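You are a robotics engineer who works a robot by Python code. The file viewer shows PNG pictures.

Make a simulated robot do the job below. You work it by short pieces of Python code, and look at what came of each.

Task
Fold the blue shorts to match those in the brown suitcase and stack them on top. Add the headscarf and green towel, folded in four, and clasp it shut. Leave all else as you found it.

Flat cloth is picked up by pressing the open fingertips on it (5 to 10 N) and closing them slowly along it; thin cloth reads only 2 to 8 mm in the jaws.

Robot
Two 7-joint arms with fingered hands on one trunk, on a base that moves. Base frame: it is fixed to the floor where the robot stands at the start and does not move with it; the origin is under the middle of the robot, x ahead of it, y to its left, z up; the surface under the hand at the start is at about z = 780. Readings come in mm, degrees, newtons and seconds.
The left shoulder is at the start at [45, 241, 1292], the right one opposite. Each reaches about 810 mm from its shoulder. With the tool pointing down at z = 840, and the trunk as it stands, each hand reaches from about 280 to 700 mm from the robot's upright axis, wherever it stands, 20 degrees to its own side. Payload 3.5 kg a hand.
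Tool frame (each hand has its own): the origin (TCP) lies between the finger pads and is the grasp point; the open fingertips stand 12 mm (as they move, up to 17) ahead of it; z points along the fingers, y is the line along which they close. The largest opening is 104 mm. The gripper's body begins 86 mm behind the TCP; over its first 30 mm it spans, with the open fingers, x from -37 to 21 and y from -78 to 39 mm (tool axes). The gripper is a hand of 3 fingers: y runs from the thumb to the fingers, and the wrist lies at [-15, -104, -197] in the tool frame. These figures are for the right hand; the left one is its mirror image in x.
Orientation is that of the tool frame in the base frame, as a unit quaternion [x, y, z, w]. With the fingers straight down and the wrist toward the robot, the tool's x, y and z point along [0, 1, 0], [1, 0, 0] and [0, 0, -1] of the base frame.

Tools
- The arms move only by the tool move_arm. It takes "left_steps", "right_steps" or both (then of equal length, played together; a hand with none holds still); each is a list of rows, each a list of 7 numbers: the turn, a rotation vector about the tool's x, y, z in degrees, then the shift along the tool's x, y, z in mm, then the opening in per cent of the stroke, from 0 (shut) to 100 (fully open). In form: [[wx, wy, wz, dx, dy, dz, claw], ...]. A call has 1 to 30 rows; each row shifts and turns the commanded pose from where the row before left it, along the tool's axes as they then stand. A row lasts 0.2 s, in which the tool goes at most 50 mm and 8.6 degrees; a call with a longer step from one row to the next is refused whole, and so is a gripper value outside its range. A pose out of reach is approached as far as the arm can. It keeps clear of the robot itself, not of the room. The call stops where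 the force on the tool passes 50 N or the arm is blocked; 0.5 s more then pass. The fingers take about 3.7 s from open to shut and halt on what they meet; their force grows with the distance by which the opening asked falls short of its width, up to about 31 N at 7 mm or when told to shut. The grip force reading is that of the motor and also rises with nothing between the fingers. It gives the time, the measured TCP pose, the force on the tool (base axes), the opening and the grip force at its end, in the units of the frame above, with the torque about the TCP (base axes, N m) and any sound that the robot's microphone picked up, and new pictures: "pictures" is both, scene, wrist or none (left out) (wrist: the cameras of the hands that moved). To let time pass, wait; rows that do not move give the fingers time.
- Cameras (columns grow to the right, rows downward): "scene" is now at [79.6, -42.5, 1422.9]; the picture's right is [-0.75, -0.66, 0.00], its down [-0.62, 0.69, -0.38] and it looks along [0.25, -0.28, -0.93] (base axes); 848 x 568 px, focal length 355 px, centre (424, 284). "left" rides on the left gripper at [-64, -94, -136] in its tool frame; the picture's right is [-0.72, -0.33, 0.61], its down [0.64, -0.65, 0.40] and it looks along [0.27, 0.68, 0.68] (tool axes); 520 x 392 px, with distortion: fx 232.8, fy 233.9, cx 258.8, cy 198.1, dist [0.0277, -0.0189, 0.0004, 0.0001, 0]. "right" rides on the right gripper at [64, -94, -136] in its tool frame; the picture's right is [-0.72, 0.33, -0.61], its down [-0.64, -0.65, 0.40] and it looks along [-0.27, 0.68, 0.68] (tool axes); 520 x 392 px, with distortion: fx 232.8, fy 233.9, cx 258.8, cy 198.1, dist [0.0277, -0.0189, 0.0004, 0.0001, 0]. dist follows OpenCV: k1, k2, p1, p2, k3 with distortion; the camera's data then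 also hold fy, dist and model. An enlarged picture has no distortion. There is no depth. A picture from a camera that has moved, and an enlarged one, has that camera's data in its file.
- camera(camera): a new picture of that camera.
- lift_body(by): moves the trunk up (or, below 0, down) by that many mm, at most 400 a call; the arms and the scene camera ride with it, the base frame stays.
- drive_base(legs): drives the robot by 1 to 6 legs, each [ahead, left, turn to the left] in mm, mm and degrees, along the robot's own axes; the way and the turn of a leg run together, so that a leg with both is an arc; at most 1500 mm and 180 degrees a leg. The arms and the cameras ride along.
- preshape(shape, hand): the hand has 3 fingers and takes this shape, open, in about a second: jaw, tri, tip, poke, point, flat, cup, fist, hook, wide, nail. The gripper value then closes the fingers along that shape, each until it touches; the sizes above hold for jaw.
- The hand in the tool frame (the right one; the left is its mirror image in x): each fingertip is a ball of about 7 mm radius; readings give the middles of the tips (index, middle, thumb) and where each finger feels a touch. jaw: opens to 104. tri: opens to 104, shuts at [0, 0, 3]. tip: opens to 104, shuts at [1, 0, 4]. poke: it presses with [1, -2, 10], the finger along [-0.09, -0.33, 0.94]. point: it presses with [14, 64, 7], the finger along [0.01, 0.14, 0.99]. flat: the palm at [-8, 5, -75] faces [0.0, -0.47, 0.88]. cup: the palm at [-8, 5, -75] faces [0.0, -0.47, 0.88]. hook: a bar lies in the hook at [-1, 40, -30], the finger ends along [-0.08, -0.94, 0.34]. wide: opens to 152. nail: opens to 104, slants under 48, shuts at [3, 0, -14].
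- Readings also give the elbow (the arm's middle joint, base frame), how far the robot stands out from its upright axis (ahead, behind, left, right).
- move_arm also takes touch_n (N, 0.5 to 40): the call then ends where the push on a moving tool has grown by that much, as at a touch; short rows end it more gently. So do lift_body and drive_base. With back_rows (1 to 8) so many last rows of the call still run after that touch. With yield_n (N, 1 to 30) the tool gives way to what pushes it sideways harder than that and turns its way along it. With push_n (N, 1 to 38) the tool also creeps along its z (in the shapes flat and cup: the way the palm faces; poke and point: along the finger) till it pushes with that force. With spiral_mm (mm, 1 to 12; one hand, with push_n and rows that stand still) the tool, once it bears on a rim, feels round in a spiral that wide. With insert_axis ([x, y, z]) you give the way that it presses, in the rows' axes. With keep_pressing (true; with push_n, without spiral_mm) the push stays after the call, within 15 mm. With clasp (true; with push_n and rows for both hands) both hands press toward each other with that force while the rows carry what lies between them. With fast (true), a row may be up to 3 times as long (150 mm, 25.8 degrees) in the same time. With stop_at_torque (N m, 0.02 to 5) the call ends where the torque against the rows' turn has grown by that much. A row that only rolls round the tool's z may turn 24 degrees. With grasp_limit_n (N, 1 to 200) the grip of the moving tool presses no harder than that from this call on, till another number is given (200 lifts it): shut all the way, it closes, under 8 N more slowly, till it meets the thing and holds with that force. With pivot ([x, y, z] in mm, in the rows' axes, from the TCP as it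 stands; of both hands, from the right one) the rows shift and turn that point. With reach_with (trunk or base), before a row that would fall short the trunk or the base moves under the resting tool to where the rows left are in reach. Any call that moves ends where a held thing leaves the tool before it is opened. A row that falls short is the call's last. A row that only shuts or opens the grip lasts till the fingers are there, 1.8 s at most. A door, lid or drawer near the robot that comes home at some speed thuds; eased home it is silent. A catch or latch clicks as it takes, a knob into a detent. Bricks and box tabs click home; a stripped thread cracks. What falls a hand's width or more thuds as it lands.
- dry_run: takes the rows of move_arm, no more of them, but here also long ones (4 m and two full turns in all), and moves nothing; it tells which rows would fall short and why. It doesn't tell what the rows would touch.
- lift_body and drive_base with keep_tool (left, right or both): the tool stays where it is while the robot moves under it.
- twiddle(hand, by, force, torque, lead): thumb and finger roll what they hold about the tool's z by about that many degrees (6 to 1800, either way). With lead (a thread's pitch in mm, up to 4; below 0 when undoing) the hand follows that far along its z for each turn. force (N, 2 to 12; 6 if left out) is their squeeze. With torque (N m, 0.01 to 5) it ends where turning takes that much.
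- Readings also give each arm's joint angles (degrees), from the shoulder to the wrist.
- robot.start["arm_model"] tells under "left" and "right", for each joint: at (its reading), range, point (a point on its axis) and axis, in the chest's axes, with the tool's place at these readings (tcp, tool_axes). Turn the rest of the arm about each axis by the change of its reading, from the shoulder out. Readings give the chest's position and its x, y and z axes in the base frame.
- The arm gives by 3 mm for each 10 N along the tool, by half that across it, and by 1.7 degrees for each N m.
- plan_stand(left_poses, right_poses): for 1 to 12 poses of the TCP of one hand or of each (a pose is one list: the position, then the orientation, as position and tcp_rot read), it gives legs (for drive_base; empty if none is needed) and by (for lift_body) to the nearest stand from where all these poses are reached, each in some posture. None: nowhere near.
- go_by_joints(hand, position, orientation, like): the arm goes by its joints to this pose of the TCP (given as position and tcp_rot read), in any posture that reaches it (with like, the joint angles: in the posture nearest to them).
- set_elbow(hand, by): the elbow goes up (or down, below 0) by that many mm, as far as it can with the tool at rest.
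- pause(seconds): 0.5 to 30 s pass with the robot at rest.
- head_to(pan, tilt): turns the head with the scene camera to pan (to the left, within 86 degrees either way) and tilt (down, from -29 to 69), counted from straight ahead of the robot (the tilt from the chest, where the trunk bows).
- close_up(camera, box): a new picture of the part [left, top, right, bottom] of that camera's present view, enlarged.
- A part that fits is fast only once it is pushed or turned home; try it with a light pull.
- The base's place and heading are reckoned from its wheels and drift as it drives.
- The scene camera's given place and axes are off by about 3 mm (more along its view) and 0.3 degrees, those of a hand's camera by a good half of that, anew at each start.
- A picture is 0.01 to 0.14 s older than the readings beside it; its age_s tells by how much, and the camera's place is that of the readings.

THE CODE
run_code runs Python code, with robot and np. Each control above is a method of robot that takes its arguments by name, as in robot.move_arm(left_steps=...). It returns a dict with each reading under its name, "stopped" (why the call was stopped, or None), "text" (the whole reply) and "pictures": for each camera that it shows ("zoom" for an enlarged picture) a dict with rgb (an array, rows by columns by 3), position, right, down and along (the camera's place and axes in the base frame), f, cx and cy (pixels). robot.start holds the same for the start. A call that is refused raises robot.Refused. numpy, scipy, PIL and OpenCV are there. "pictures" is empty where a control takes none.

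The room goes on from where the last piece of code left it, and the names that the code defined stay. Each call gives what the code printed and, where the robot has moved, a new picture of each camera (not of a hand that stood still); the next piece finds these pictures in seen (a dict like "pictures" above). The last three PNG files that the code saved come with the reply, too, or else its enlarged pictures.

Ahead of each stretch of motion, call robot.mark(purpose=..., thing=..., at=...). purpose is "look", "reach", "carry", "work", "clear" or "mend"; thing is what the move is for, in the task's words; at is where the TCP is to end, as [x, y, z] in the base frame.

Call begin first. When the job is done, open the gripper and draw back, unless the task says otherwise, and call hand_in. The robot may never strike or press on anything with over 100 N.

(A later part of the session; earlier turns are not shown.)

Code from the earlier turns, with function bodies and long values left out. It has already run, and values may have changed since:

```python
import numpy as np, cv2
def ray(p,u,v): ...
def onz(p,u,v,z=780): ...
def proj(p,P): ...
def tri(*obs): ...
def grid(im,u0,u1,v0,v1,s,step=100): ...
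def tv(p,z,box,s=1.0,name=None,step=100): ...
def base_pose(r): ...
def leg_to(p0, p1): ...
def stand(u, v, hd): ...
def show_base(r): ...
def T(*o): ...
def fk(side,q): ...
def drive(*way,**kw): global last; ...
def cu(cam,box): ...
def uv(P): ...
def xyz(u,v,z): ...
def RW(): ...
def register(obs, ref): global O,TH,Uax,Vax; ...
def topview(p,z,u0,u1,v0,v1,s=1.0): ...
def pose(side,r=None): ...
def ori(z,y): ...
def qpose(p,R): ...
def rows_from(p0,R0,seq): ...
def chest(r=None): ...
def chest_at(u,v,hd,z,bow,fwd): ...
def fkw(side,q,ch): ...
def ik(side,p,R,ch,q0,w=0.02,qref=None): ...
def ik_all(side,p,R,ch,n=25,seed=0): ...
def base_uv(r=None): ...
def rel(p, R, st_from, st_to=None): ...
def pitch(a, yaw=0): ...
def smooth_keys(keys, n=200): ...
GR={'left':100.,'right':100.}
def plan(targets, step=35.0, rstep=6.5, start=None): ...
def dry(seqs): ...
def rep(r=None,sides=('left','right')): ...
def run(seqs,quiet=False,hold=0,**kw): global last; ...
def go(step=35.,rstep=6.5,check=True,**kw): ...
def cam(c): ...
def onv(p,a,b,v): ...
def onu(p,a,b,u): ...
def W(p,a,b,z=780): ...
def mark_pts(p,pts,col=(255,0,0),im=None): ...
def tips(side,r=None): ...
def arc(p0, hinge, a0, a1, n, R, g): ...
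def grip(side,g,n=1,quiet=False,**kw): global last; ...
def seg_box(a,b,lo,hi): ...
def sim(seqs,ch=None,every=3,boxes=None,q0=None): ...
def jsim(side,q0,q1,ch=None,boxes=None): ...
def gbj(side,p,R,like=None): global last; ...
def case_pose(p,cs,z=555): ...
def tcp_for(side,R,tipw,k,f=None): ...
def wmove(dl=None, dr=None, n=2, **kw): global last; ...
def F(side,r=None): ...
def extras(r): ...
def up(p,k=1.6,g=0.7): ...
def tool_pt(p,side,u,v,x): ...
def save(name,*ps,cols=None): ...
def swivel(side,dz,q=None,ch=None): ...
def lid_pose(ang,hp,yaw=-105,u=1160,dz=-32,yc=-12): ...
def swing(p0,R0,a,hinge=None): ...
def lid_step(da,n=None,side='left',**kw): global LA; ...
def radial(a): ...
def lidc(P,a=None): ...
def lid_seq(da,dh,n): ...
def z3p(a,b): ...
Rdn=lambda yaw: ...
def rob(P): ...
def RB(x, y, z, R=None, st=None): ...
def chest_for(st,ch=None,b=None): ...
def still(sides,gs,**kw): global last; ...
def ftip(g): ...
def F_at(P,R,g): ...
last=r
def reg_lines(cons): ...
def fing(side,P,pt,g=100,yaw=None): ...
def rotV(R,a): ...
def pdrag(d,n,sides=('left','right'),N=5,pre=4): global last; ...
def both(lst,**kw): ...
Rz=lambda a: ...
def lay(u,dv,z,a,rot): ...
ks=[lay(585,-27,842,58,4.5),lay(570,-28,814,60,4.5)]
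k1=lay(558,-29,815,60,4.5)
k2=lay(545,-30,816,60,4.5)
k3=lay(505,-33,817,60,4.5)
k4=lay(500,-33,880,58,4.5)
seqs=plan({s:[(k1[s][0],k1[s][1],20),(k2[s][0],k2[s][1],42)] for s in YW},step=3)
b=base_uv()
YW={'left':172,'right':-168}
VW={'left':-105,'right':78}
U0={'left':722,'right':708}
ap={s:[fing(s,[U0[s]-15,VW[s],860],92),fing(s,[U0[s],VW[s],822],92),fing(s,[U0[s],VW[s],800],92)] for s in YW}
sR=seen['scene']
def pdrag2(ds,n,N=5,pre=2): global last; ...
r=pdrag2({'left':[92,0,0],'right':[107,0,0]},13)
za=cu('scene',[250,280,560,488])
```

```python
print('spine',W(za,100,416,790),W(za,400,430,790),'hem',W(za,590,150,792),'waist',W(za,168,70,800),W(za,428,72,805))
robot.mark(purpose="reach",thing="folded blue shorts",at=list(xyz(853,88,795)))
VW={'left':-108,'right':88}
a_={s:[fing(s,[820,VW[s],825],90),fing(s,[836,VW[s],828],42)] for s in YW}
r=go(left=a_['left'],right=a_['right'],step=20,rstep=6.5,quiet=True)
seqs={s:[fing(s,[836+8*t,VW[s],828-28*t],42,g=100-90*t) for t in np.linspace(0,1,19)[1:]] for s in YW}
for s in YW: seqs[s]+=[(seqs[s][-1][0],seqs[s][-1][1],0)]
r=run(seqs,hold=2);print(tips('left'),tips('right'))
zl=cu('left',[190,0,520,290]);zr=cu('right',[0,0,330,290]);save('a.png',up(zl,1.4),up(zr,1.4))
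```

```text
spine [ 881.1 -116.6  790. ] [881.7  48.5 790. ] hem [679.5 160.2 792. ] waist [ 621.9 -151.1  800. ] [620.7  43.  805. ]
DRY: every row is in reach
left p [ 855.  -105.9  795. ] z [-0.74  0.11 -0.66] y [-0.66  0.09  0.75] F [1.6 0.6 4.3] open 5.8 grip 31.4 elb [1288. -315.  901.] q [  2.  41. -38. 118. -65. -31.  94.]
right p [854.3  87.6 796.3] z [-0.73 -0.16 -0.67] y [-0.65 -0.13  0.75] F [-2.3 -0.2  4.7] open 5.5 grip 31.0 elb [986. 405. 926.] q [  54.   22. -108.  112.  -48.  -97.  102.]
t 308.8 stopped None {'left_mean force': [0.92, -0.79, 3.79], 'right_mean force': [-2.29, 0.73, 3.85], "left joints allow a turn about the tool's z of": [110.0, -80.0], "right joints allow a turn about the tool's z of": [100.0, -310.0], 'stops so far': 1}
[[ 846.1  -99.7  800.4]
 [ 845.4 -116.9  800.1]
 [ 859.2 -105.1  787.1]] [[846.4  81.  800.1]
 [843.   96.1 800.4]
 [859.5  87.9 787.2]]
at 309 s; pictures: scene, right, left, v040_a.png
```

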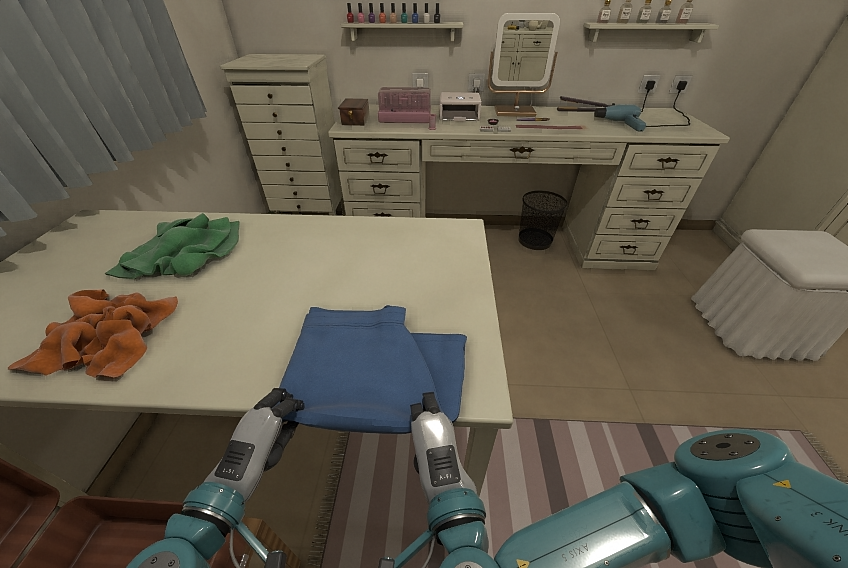

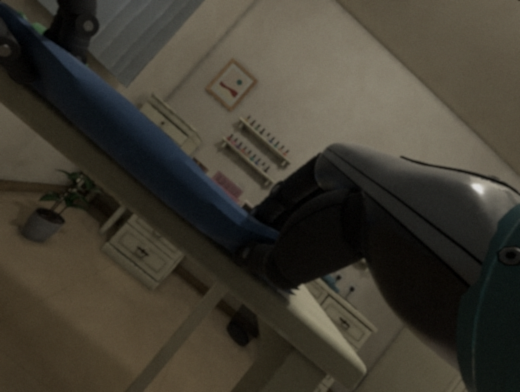

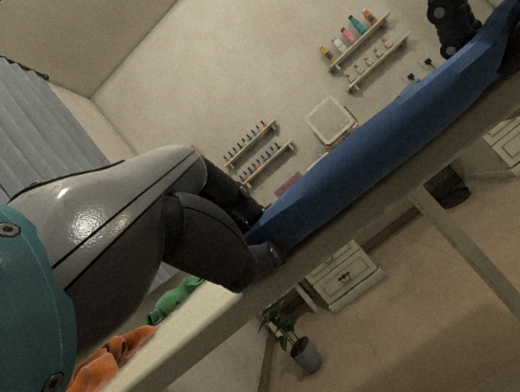

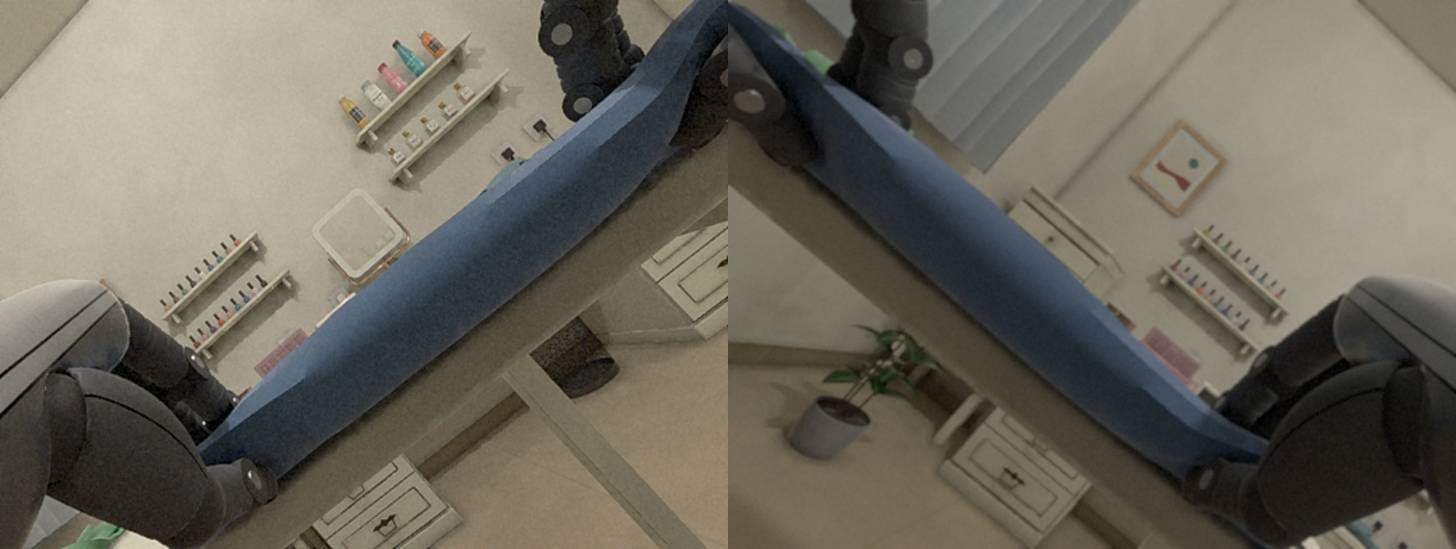

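```python
robot.mark(purpose="carry",thing="folded blue shorts",at=list(xyz(1115,-350,445)))
RC={s:pose(s)[1] for s in YW};VH={s:pose(s)[0][1] for s in YW}
r=both([(855,825,5),(845,900,22),(815,980,34),(785,1045,38)],step=22)
r=drive((1290,85,-96))
r=robot.head_to(pan=-10,tilt=58);last=r
```

```text
DRY: every row is in reach
left p [ 783.7 -106.6 1042.3] z [-0.17  0.11 -0.98] y [-0.98  0.09  0.18] F [ 0.7 -0.1 -1.5] open 2.0 grip 31.0 elb [1048. -336. 1048.] q [ 74.  39. -40. 119.  50. -92.  45.]
right p [ 784.6   86.3 1042.8] z [-0.16 -0.15 -0.98] y [-0.97 -0.13  0.18] F [-0.7 -0.8 -2.3] open 0.0 grip 30.5 elb [ 898.  387. 1074.] q [  84.   20.  -57.  118.   38. -106.   74.]
t 311.8 stopped None {"left joints allow a turn about the tool's z of": [200.0, -150.0], "right joints allow a turn about the tool's z of": [130.0, -230.0], 'stops so far': 1}
base uv [1295.    84.8] hd -94.3 stopped None
at 317 s; pictures: scene, right, left
```

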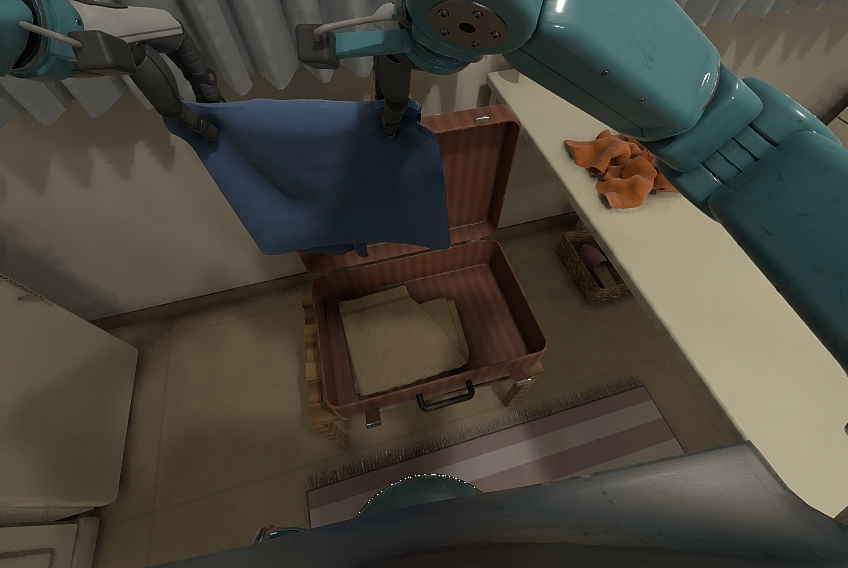

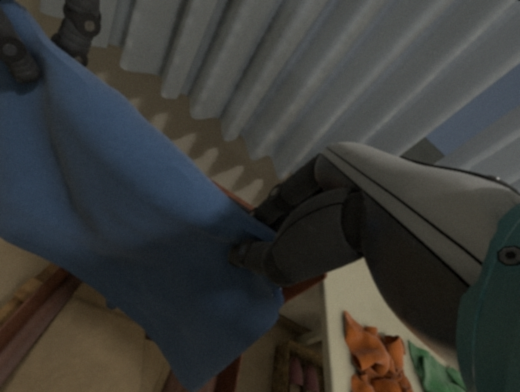

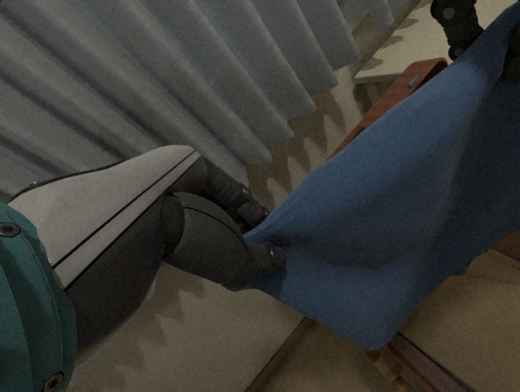

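```python
sR=seen['scene'];rep(last)
za=cu('scene',[300,230,560,430]);zt=cu('scene',[110,30,260,150])
save('a.png',up(tv(za,418,(880,1450,-700,-230),1.3,step=50),1.0),up(tv(za,499,(880,1450,-700,-230),1.3,step=50),1.0));save('b.png',up(zt,1.0))
```

```text
left p [1402.6 -471.3 1042.6] z [-0.14 -0.14 -0.98] y [-0.29 -0.94  0.18] F [-0.5  0.8 -1.4] open 1.7 grip 31.0 elb [1682. -261. 1048.] q [ 74.  38. -40. 119.  50. -92.  45.]
right p [1214.4 -429.9 1042.5] z [ 0.12 -0.19 -0.97] y [-0.07 -0.98  0.18] F [ 0.7 -0.2 -2.4] open 0.0 grip 31.2 elb [ 944. -256. 1073.] q [  84.   20.  -58.  119.   38. -106.   74.]
t 317.1 stopped None {'stops so far': 1}
at 320 s; pictures: v041_a.png, v042_b.png
```

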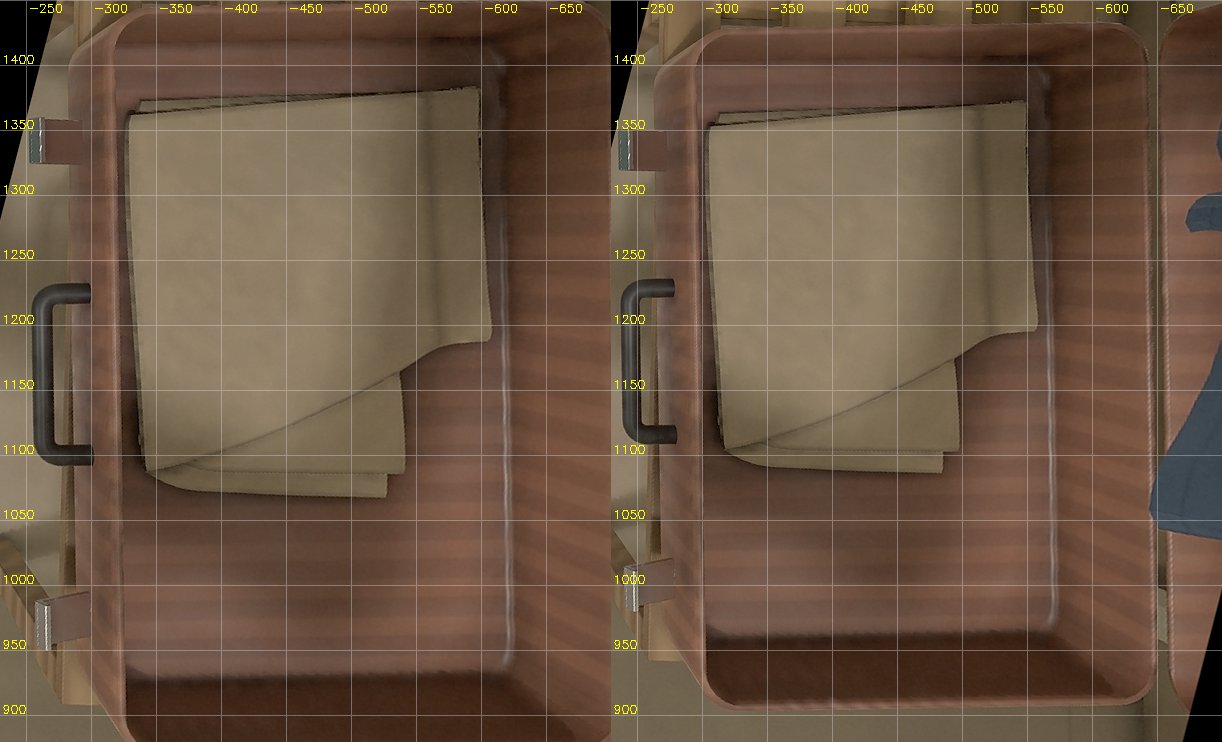

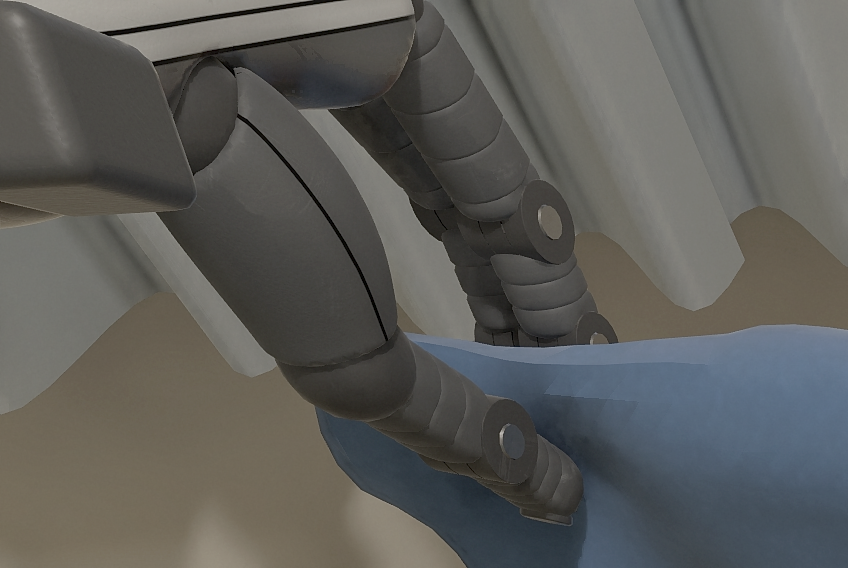

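```python
for n,(a,b,x) in {'MCP':(350,365,0),'IP':(512,441,-8),'tip':(555,490,0),'belly':(290,230,0),'PIP':(549,219,-14)}.items(): print(n,tool_pt(zt,'left',a,b,x))
print('MCP handcam',tool_pt(seen['left'],'left',237,262,0),tool_pt(seen['right'],'right',290,260,0))
# packet frame: origin at left clamp, e1 along spine to the right, laid out with yaw
def pack_pose(pl,yaw,a):
    # pl: left clamp position; yaw: direction from spine to waist (room deg); a: extra pitch from 42
    M=Rz(yaw-180)
    return {'left':(np.array(pl,float),M@rotV(RC['left'],a),0),'right':(np.array(pl,float)+M@[0,VH['right']-VH['left'],0],M@rotV(RC['right'],a),0)}
path=[([1370,-520,900],-93,34),([1332,-590,700],-88,30),([1331,-585,672],-88,30),([1328,-520,620],-88,32),([1325,-450,555],-88,38),([1323,-400,500],-88,46),([1322,-368,450],-88,52)]
ks=[pack_pose(*k) for k in path]
seqs=plan({s:[k[s] for k in ks] for s in YW})
for dz,fw,bow in((0,69,10.6),(-60,92,14.5)):
    b=base_uv();ch=chest_at(b[0],b[1],b[2],1143.8+dz,bow,fw);print(dz);sim(seqs,ch=ch,every=4)
```

```text
MCP [  0.  -29.8 -55.1]
IP [ -8.  -17.6 -24.2]
tip [ 0.  -9.1 -2.1]
belly [  0.  -17.9 -74.7]
PIP [-14.   28.6 -39.8]
MCP handcam [  0.  -26.3 -44.1] [  0.  -28.8 -53.6]
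0
left 0 q [ 70.  38. -43. 120.  44. -90.  47.] err 0.0 elbow [1680. -261. 1031.] clear 710
left 4 q [ 58.  32. -53. 110.  19. -76.  55.] err 0.0 elbow [1652. -242.  972.] clear 618
left 8 q [ 51.  22. -58.  85.   2. -56.  62.] err 0.0 elbow [1602. -229.  931.] clear 551
left 12 q [ 45.  11. -59.  60. -17. -39.  75.] err 0.0 elbow [1546. -206.  900.] clear 521
left 16 q [ 33.  10. -61.  60. -26. -39.  83.] err 0.0 elbow [1546. -152.  867.] clear 517
left 20 q [ 33.  -3. -62.  28. -26. -23.  89.] err 0.0 elbow [1480. -143.  867.] clear 515
left min clear 515 max err 0.0 min margin 20 q end [ 33.  -3. -62.  28. -26. -23.  89.] elbow [1480. -143.  867.]
right 0 q [  80.   24.  -59.  119.   35. -100.   71.] err 0.0 elbow [ 928. -250. 1055.] clear 288
right 4 q [ 68.  31. -65. 106.  25. -68.  61.] err 0.0 elbow [ 896. -210. 1005.] clear 232
right 8 q [ 61.  27. -69.  79.  18. -39.  56.] err 0.0 elbow [ 920. -200.  968.] clear 204
right 12 q [ 53.  17. -67.  52.  10. -16.  54.] err 0.0 elbow [ 968. -187.  928.] clear 191
right 16 q [ 37.  19. -61.  57.  -1. -16.  57.] err 0.0 elbow [ 961. -124.  885.] clear 157
right 20 q [ 42.   7. -87.  23.  18.  -1.  63.] err 0.0 elbow [1027. -142.  881.] clear 198
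right min clear 157 max err 0.0 min margin 15 q end [ 42.   7. -87.  23.  18.  -1.  63.] elbow [1027. -142.  881.]
-60
left 0 q [  82.   36.  -39.  122.   51. -100.   49.] err 0.0 elbow [1669. -300. 1001.] clear 710
left 4 q [ 68.  33. -51. 118.  26. -86.  56.] err 0.0 elbow [1655. -279.  937.] clear 618
left 8 q [ 59.  26. -58.  99.   7. -68.  62.] err 0.0 elbow [1622. -260.  888.] clear 551
left 12 q [ 50.  19. -62.  82.  -9. -54.  72.] err 0.0 elbow [1588. -231.  848.] clear 521
left 16 q [ 37.  19. -66.  84. -17. -54.  79.] err 0.0 elbow [1593. -175.  813.] clear 517
left 20 q [ 32.  14. -68.  68. -12. -45.  81.] err 0.0 elbow [1565. -149.  797.] clear 515
left min clear 515 max err 0.0 min margin 15 q end [ 32.  14. -68.  68. -12. -45.  81.] elbow [1565. -149.  797.]
right 0 q [  90.   21.  -53.  121.   41. -110.   71.] err 0.0 elbow [ 941. -287. 1024.] clear 263
right 4 q [ 75.  32. -59. 113.  30. -79.  59.] err 0.0 elbow [ 892. -240.  959.] clear 186
right 8 q [ 65.  31. -64.  94.  21. -51.  54.] err 0.0 elbow [ 897. -215.  917.] clear 147
right 12 q [ 55.  27. -65.  76.  12. -31.  54.] err 0.0 elbow [ 919. -192.  875.] clear 121
right 16 q [ 40.  30. -63.  82.   2. -31.  59.] err 0.0 elbow [ 908. -128.  838.] clear 87
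right 20 q [ 37.  26. -70.  67.  10. -25.  57.] err 0.0 elbow [ 931. -117.  821.] clear 97
right min clear 85 max err 0.0 min margin 5 q end [ 37.  26. -70.  67.  10. -25.  57.] elbow [ 931. -117.  821.]
at 320 s; pictures: none, as the robot has not moved
```

```python
path=[([1365,-520,900],-93,35),([1336,-585,740],-87,33),([1334,-592,690],-87,33)]
ks=[pack_pose(*k) for k in path]
r=go(left=[k['left'] for k in ks],right=[k['right'] for k in ks],step=28,hold=2)
za=cu('scene',[280,170,560,400]);save('a.png',up(za,1.0))
```

```text
DRY: every row is in reach
left p [1333.5 -592.5  690.3] z [-0.09 -0.27 -0.96] y [-0.04 -0.96  0.27] F [-0.9  0.6 -1.1] open 1.7 grip 31.4 elb [1541. -231.  926.] q [ 52.  10. -59.  58.  -5. -41.  67.]
right p [1140.6 -600.4  690.5] z [ 0.17 -0.24 -0.95] y [ 0.18 -0.95  0.27] F [ 0.4 -0.1 -2.1] open 0.0 grip 30.5 elb [ 986. -218.  966.] q [ 63.  13. -74.  43.  37. -17.  36.]
t 326.9 stopped None {'left_mean force': [-0.26, 0.49, -1.24], 'right_mean force': [0.62, -0.24, -2.51], "left joints allow a turn about the tool's z of": [30.0, -50.0], "right joints allow a turn about the tool's z of": [60.0, 0.0], 'stops so far': 1}
at 327 s; pictures: scene, right, left, v043_a.png
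```

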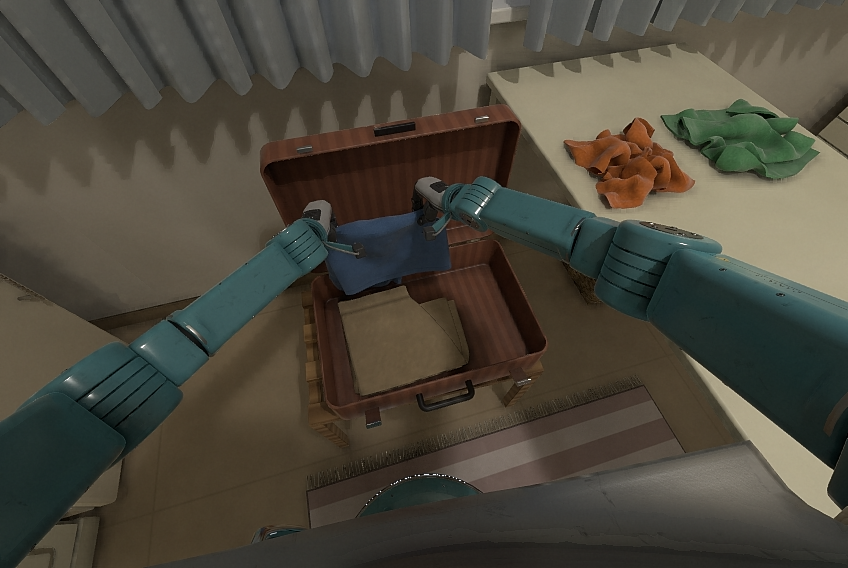

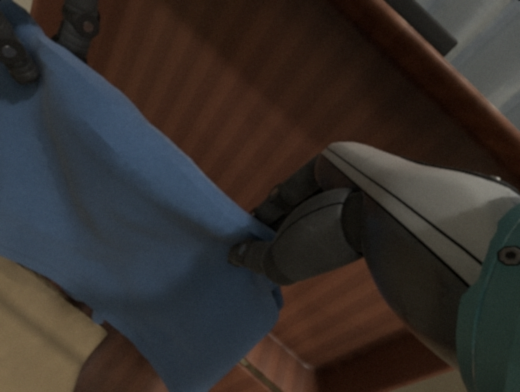

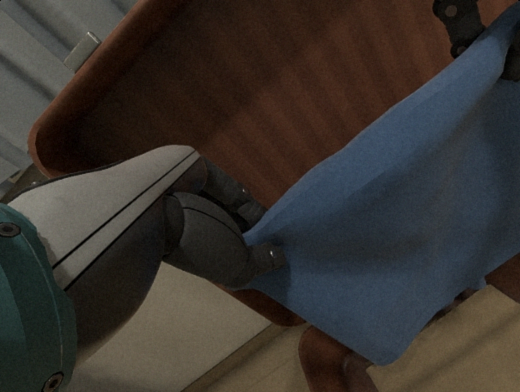

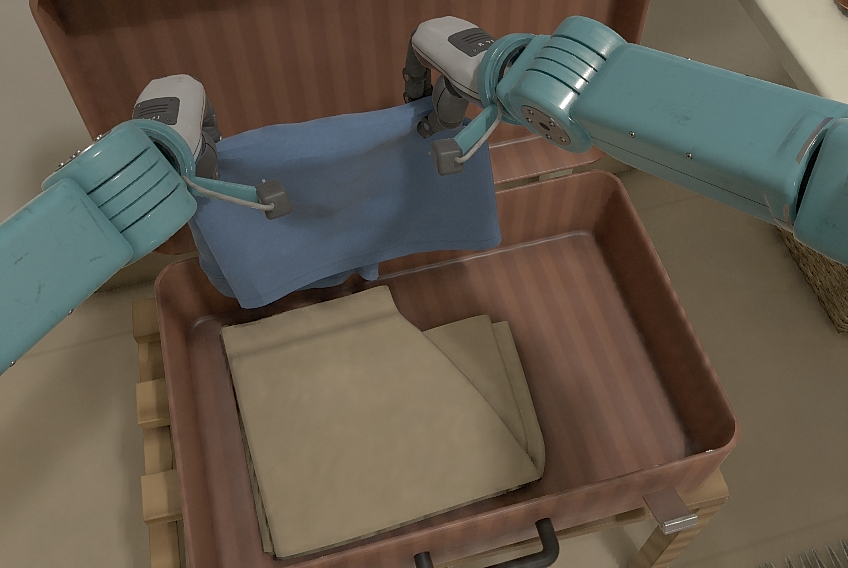

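```python
print('inner hem',T((za,243,307),(seen['left'],385,365)))
print('waist tube',T((za,372,280),(seen['left'],472,290)),T((za,372,280),(seen['right'],100,320)))
print('hem mid',T((za,400,254),(seen['right'],118,320)),'outer hem',T((za,500,245),(seen['right'],175,394)))
zl=cu('left',[330,240,520,392]);zs=cu('scene',[320,250,430,310]);save('a.png',up(zl,1.3,0.6),up(zs,1.0,0.6))
```

```text
inner hem (array([1341. , -561.4,  506. ]), [4.7, 4.7])
waist tube (array([1208. , -604.5,  435.1]), [3.4, 3.4]) (array([1204.1, -601.5,  441. ]), [2.0, 2.0])
hem mid (array([1178.7, -576.9,  523.8]), [2.6, 2.6]) outer hem (array([1077.7, -570.7,  505.3]), [9.3, 9.3])
at 330 s; pictures: v044_a.png
```

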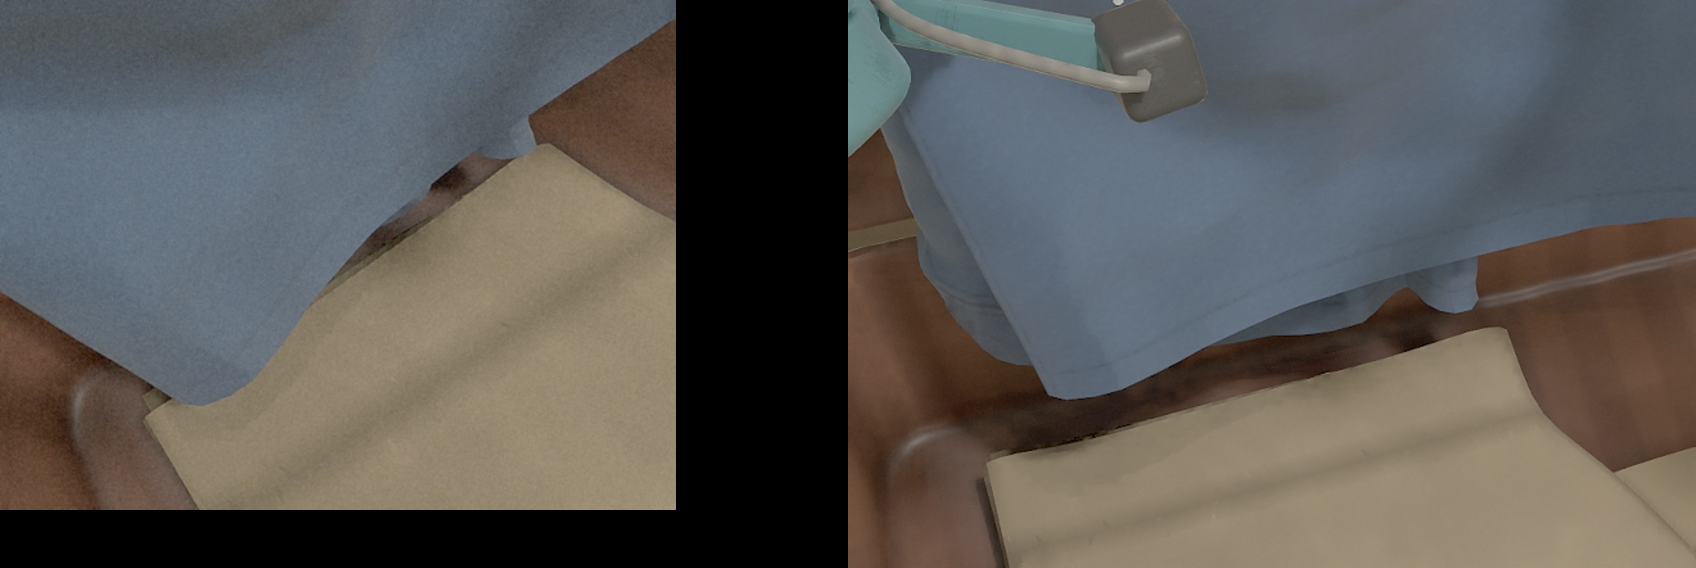

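```python
path=[([1335,-610,668],-87,26),([1335,-608,648],-87,24),([1333,-580,606],-87,26),([1330,-520,592],-87,30)]
ks=[pack_pose(*k) for k in path]
r=go(left=[k['left'] for k in ks],right=[k['right'] for k in ks],step=12)
za=cu('scene',[280,190,560,420]);save('a.png',up(za,1.0))
```

```text
DRY: right hand would fall short: row 3, 4, 5 (row 3: the arm is stretched; short by 7.0 mm and 1.0 degrees; another posture of the arm reaches the last pose; with reach_with the robot looks for a place from which the rows are in reach)
Traceback (most recent call last):
  File "code101", line 4, in <module>
    r=go(left=[k['left'] for k in ks],right=[k['right'] for k in ks],step=12)
  File "code18", line 63, in go
    if check and not dry(seqs): raise RuntimeError('would fall short')
                                ^^^^^^^^^^^^^^^^^^^^^^^^^^^^^^^^^^^^^^
RuntimeError: would fall short
at 333 s; pictures: scene
```

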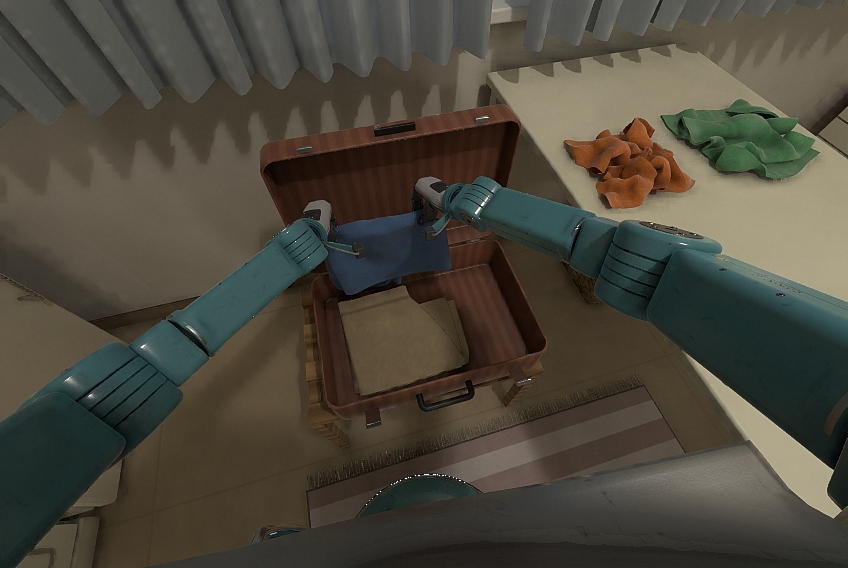

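```python
r=robot.lift_body(by=-28);last=r;rep(r)
path=[([1335,-606,648],-87,28),([1333,-580,606],-87,28),([1330,-520,592],-87,31)]
ks=[pack_pose(*k) for k in path]
seqs=plan({s:[k[s] for k in ks] for s in YW},step=12);sim(seqs,every=0)
if dry(seqs):
    r=run(seqs)
    za=cu('scene',[280,190,560,420]);save('a.png',up(za,1.0))
```

```text
left p [1333.6 -592.3  662.3] z [-0.09 -0.27 -0.96] y [-0.04 -0.96  0.27] F [-1.1  0.6 -1.5] open 1.7 grip 30.7 elb [1496. -192.  860.] q [ 41.  -1. -26.  62. -14. -40.  39.]
right p [1140.1 -600.5  662.6] z [ 0.17 -0.24 -0.96] y [ 0.18 -0.95  0.27] F [ 1.7  0.8 -2.6] open 0.0 grip 31.0 elb [ 996. -201.  901.] q [ 54.  10. -45.  49.  31. -25.  14.]
t 336.2 stopped None {'stops so far': 1}
left min clear 519 max err 0.0 min margin 18 q end [ 27.  -3. -24.  65. -32. -31.  49.] elbow [1492. -126.  828.]
right min clear 168 max err 0.0 min margin 30 q end [ 37.  11. -36.  57.  20. -18.  12.] elbow [ 995. -133.  851.]
DRY: every row is in reach
left p [1329.9 -520.   591.5] z [-0.09 -0.31 -0.95] y [-0.04 -0.95  0.31] F [-0.7  0.4 -0.6] open 1.4 grip 31.0 elb [1505. -133.  829.] q [ 28.   0. -31.  65. -33. -33.  57.]
right p [1136.7 -530.4  592.1] z [ 0.17 -0.28 -0.95] y [ 0.18 -0.93  0.31] F [ 0.4  0.2 -1.4] open 0.0 grip 31.1 elb [1000. -131.  848.] q [ 36.  10. -34.  57.  20. -18.  10.]
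t 339.7 stopped None {"left joints allow a turn about the tool's z of": [100.0, -20.0], "right joints allow a turn about the tool's z of": [20.0, -10.0], 'stops so far': 1}
at 340 s; pictures: scene, right, left, v045_a.png
```

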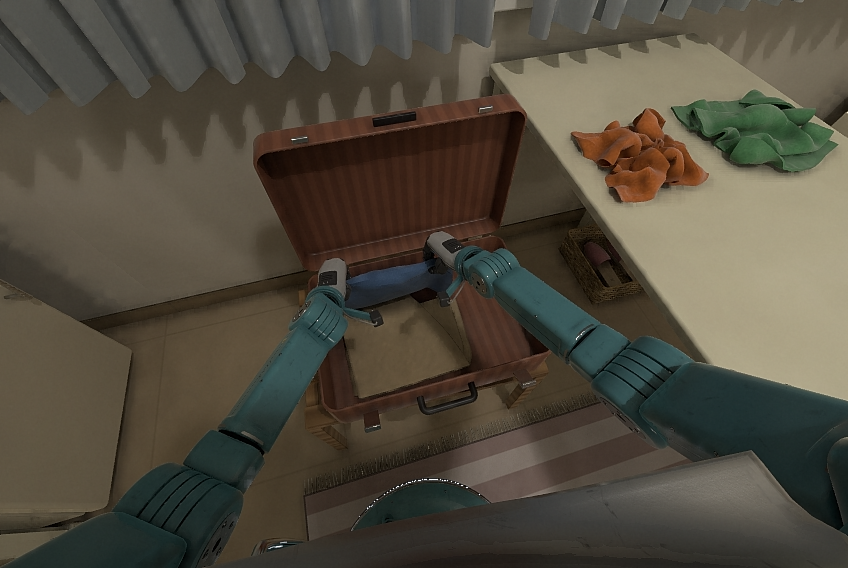

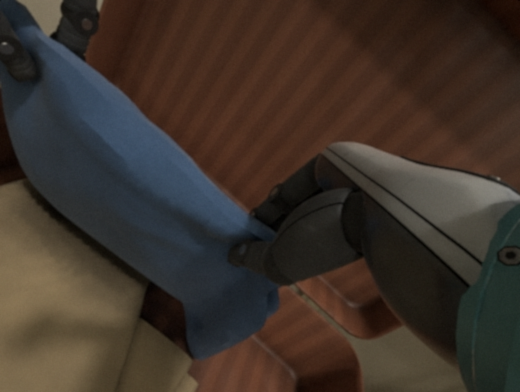

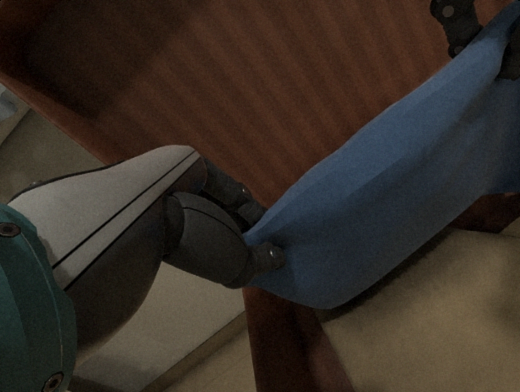

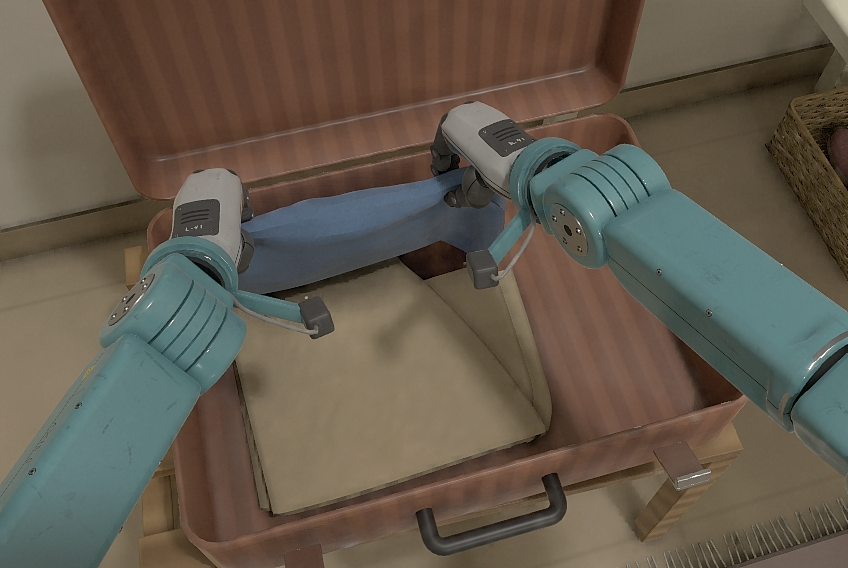

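```python
path=[([1327,-470,562],-87,35),([1324,-420,512],-87,40),([1322,-388,474],-87,44)]
ks=[pack_pose(*k) for k in path]
seqs=plan({s:[k[s] for k in ks] for s in YW},step=14);sim(seqs,every=0)
if dry(seqs):
    r=run(seqs)
    za=cu('scene',[290,240,550,440]);save('a.png',up(za,1.0),up(tv(za,430,(880,1450,-700,-230),1.0,step=50),1.0))
```

```text
left min clear 512 max err 0.0 min margin 21 q end [ 18.  -2. -31.  56. -37. -29.  64.] elbow [1496.  -79.  815.]
right min clear 156 max err 0.0 min margin 33 q end [ 25.  12. -37.  53.  22. -16.  10.] elbow [996. -75. 826.]
DRY: every row is in reach
left p [1322.2 -387.6  475.3] z [-0.1  -0.08 -0.99] y [-0.04 -1.    0.08] F [-1.1 -0.6 -0.3] open 1.4 grip 31.2 elb [1498.  -80.  815.] q [ 18.  -2. -32.  57. -36. -29.  63.]
right p [1128.4 -397.2  474.4] z [ 0.17 -0.05 -0.98] y [ 0.19 -0.98  0.08] F [ 0.7 -0.5 -1.7] open 0.0 grip 30.8 elb [994. -75. 827.] q [ 25.  12. -38.  53.  24. -16.   9.]
t 345.7 stopped None {"left joints allow a turn about the tool's z of": [80.0, -10.0], "right joints allow a turn about the tool's z of": [20.0, 0.0], 'stops so far': 1}
at 346 s; pictures: scene, right, left, v046_a.png
```

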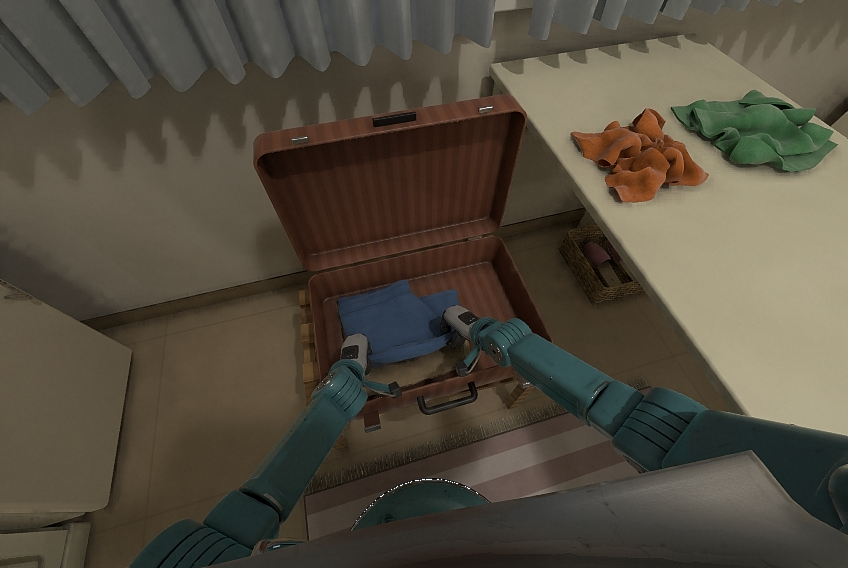

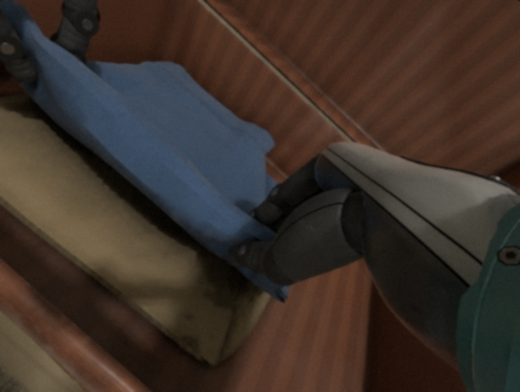

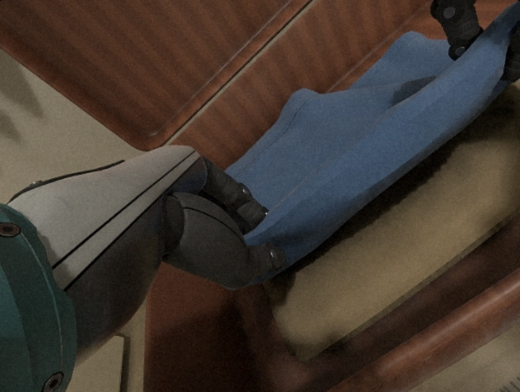

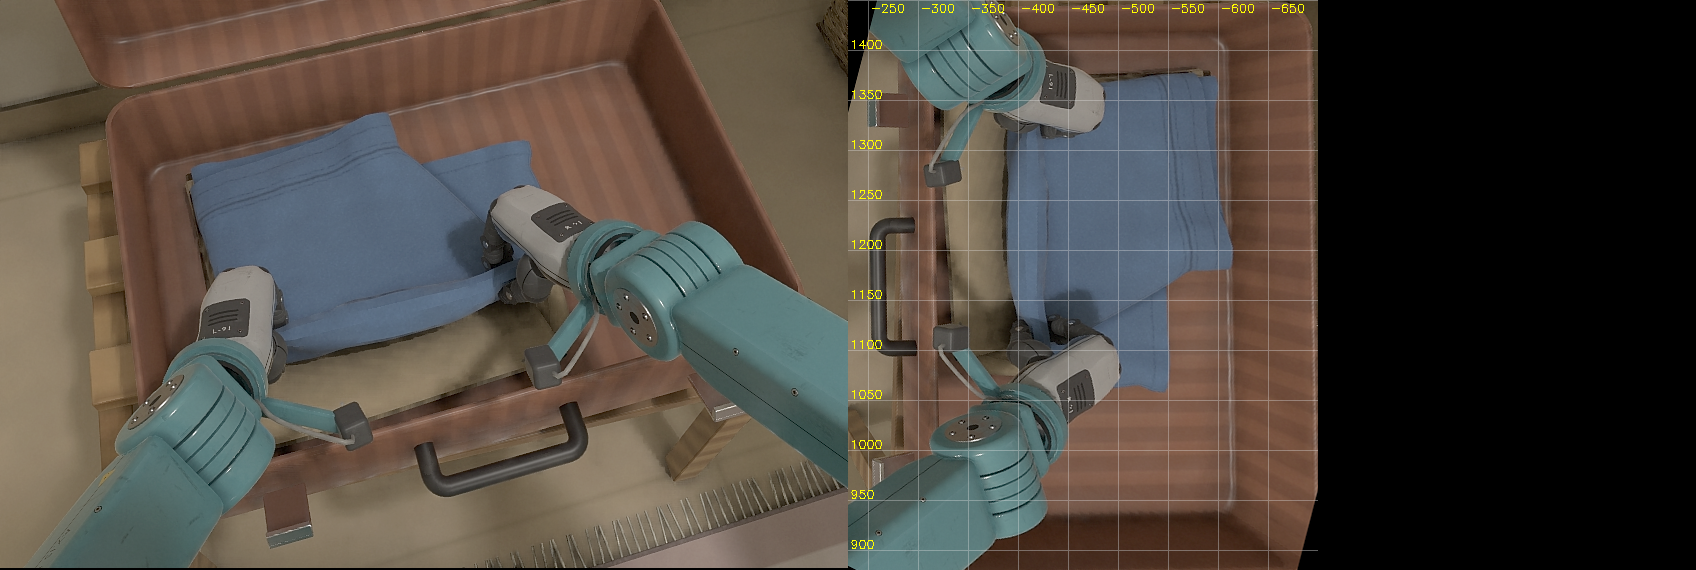

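```python
ks=[pack_pose([1321,-372,458],-87,43),pack_pose([1321,-366,448],-87,41)]
r=go(left=[k['left'] for k in ks],right=[k['right'] for k in ks],step=8,touch_n=6)
robot.mark(purpose="clear",thing="folded blue shorts",at=list(xyz(1130,-380,640)))
k1=pack_pose([1321,-366,455],-87,41);k2=pack_pose([1321,-364,470],-87,41)
seqs=plan({s:[(k1[s][0],k1[s][1],14),(k2[s][0],k2[s][1],30)] for s in YW},step=3)
r=run(seqs,quiet=True)
k3=pack_pose([1321,-358,520],-87,41)
r=go(left=[(k3['left'][0],k3['left'][1],34),([1400,-360,680],pitch(80,-95),40)],right=[(k3['right'][0],k3['right'][1],34),([1075,-370,700],pitch(80,-85),40)],step=26)
za=cu('scene',[290,240,550,440]);save('a.png',up(za,1.0),up(tv(za,432,(880,1450,-700,-230),1.0,step=50),1.0))
```

```text
DRY: every row is in reach
left p [1320.8 -366.7  448.2] z [-0.1  -0.13 -0.99] y [-0.04 -0.99  0.14] F [-0.6 -1.1  0.3] open 1.4 grip 31.2 elb [1492.  -79.  816.] q [ 18.  -2. -37.  47. -59. -26.  90.]
right p [1127.7 -375.5  448.5] z [ 0.16 -0.1  -0.98] y [ 0.19 -0.97  0.13] F [ 1.  -1.6 -1.2] open 0.0 grip 31.1 elb [1004.  -65.  822.] q [ 23.  10. -38.  47.  22.  -6.   8.]
t 347.7 stopped None {"left joints allow a turn about the tool's z of": [80.0, -10.0], "right joints allow a turn about the tool's z of": [10.0, 0.0], 'stops so far': 1}
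DRY: every row is in reach
left p [1399.7 -360.5  680.6] z [-0.02 -0.17 -0.99] y [-0.08 -0.98  0.17] F [-0.   0.1 -0.4] open 39.7 grip 0.1 elb [1629.  -35.  827.] q [  7.  23. -37. 120. -17. -68.  47.]
right p [1074.3 -368.8  699.6] z [ 0.02 -0.17 -0.98] y [ 0.09 -0.98  0.17] F [ 0.5 -0.2 -1.8] open 40.3 grip 0.2 elb [963.  28. 822.] q [  5.  18. -17. 120.   4. -61.  16.]
t 352.8 stopped None {"left joints allow a turn about the tool's z of": [290.0, -50.0], "right joints allow a turn about the tool's z of": [30.0, -270.0], 'stops so far': 1}
at 353 s; pictures: scene, right, left, v047_a.png
```

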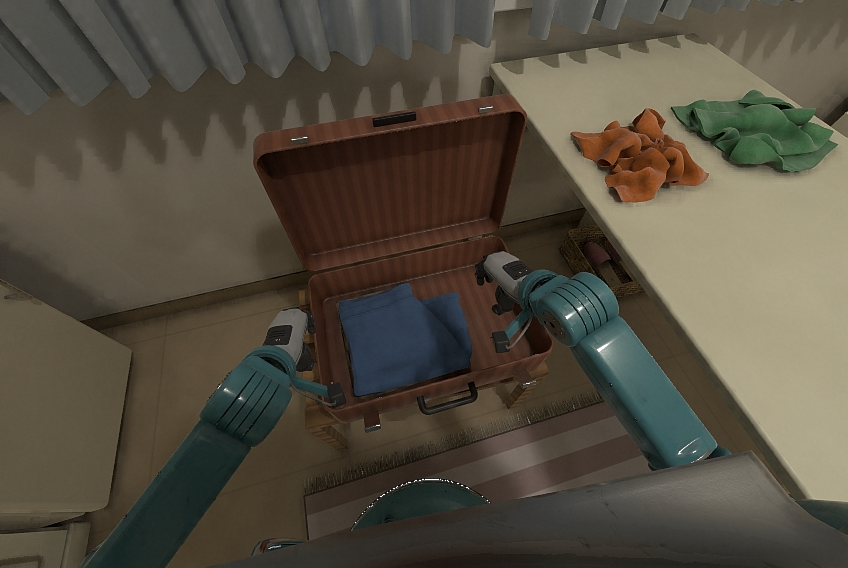

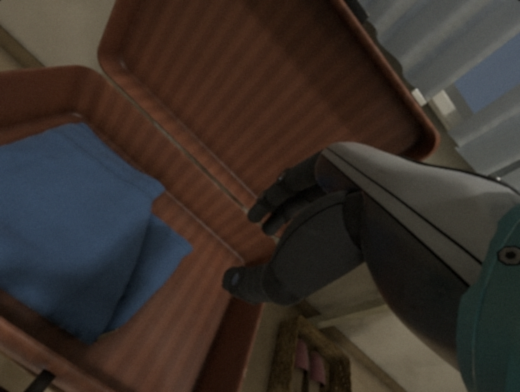

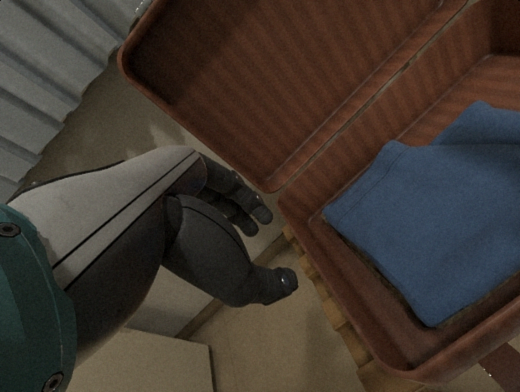

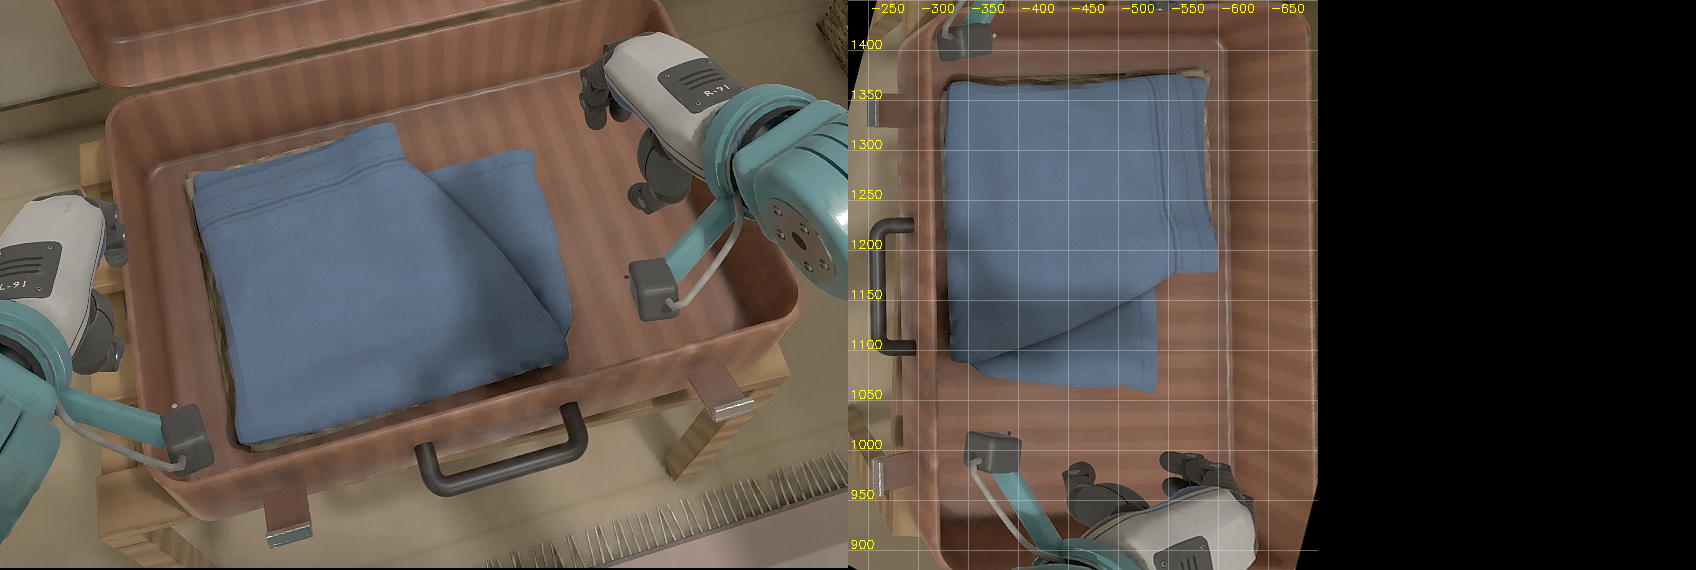

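```python
zs1=cu('scene',[562,100,718,205]);zt1=cu('scene',[665,75,845,195]);save('a.png',up(zs1,1.7,0.8));save('b.png',up(zt1,1.5,0.8))
```

```text
at 353 s; pictures: v048_a.png, v049_b.png
```

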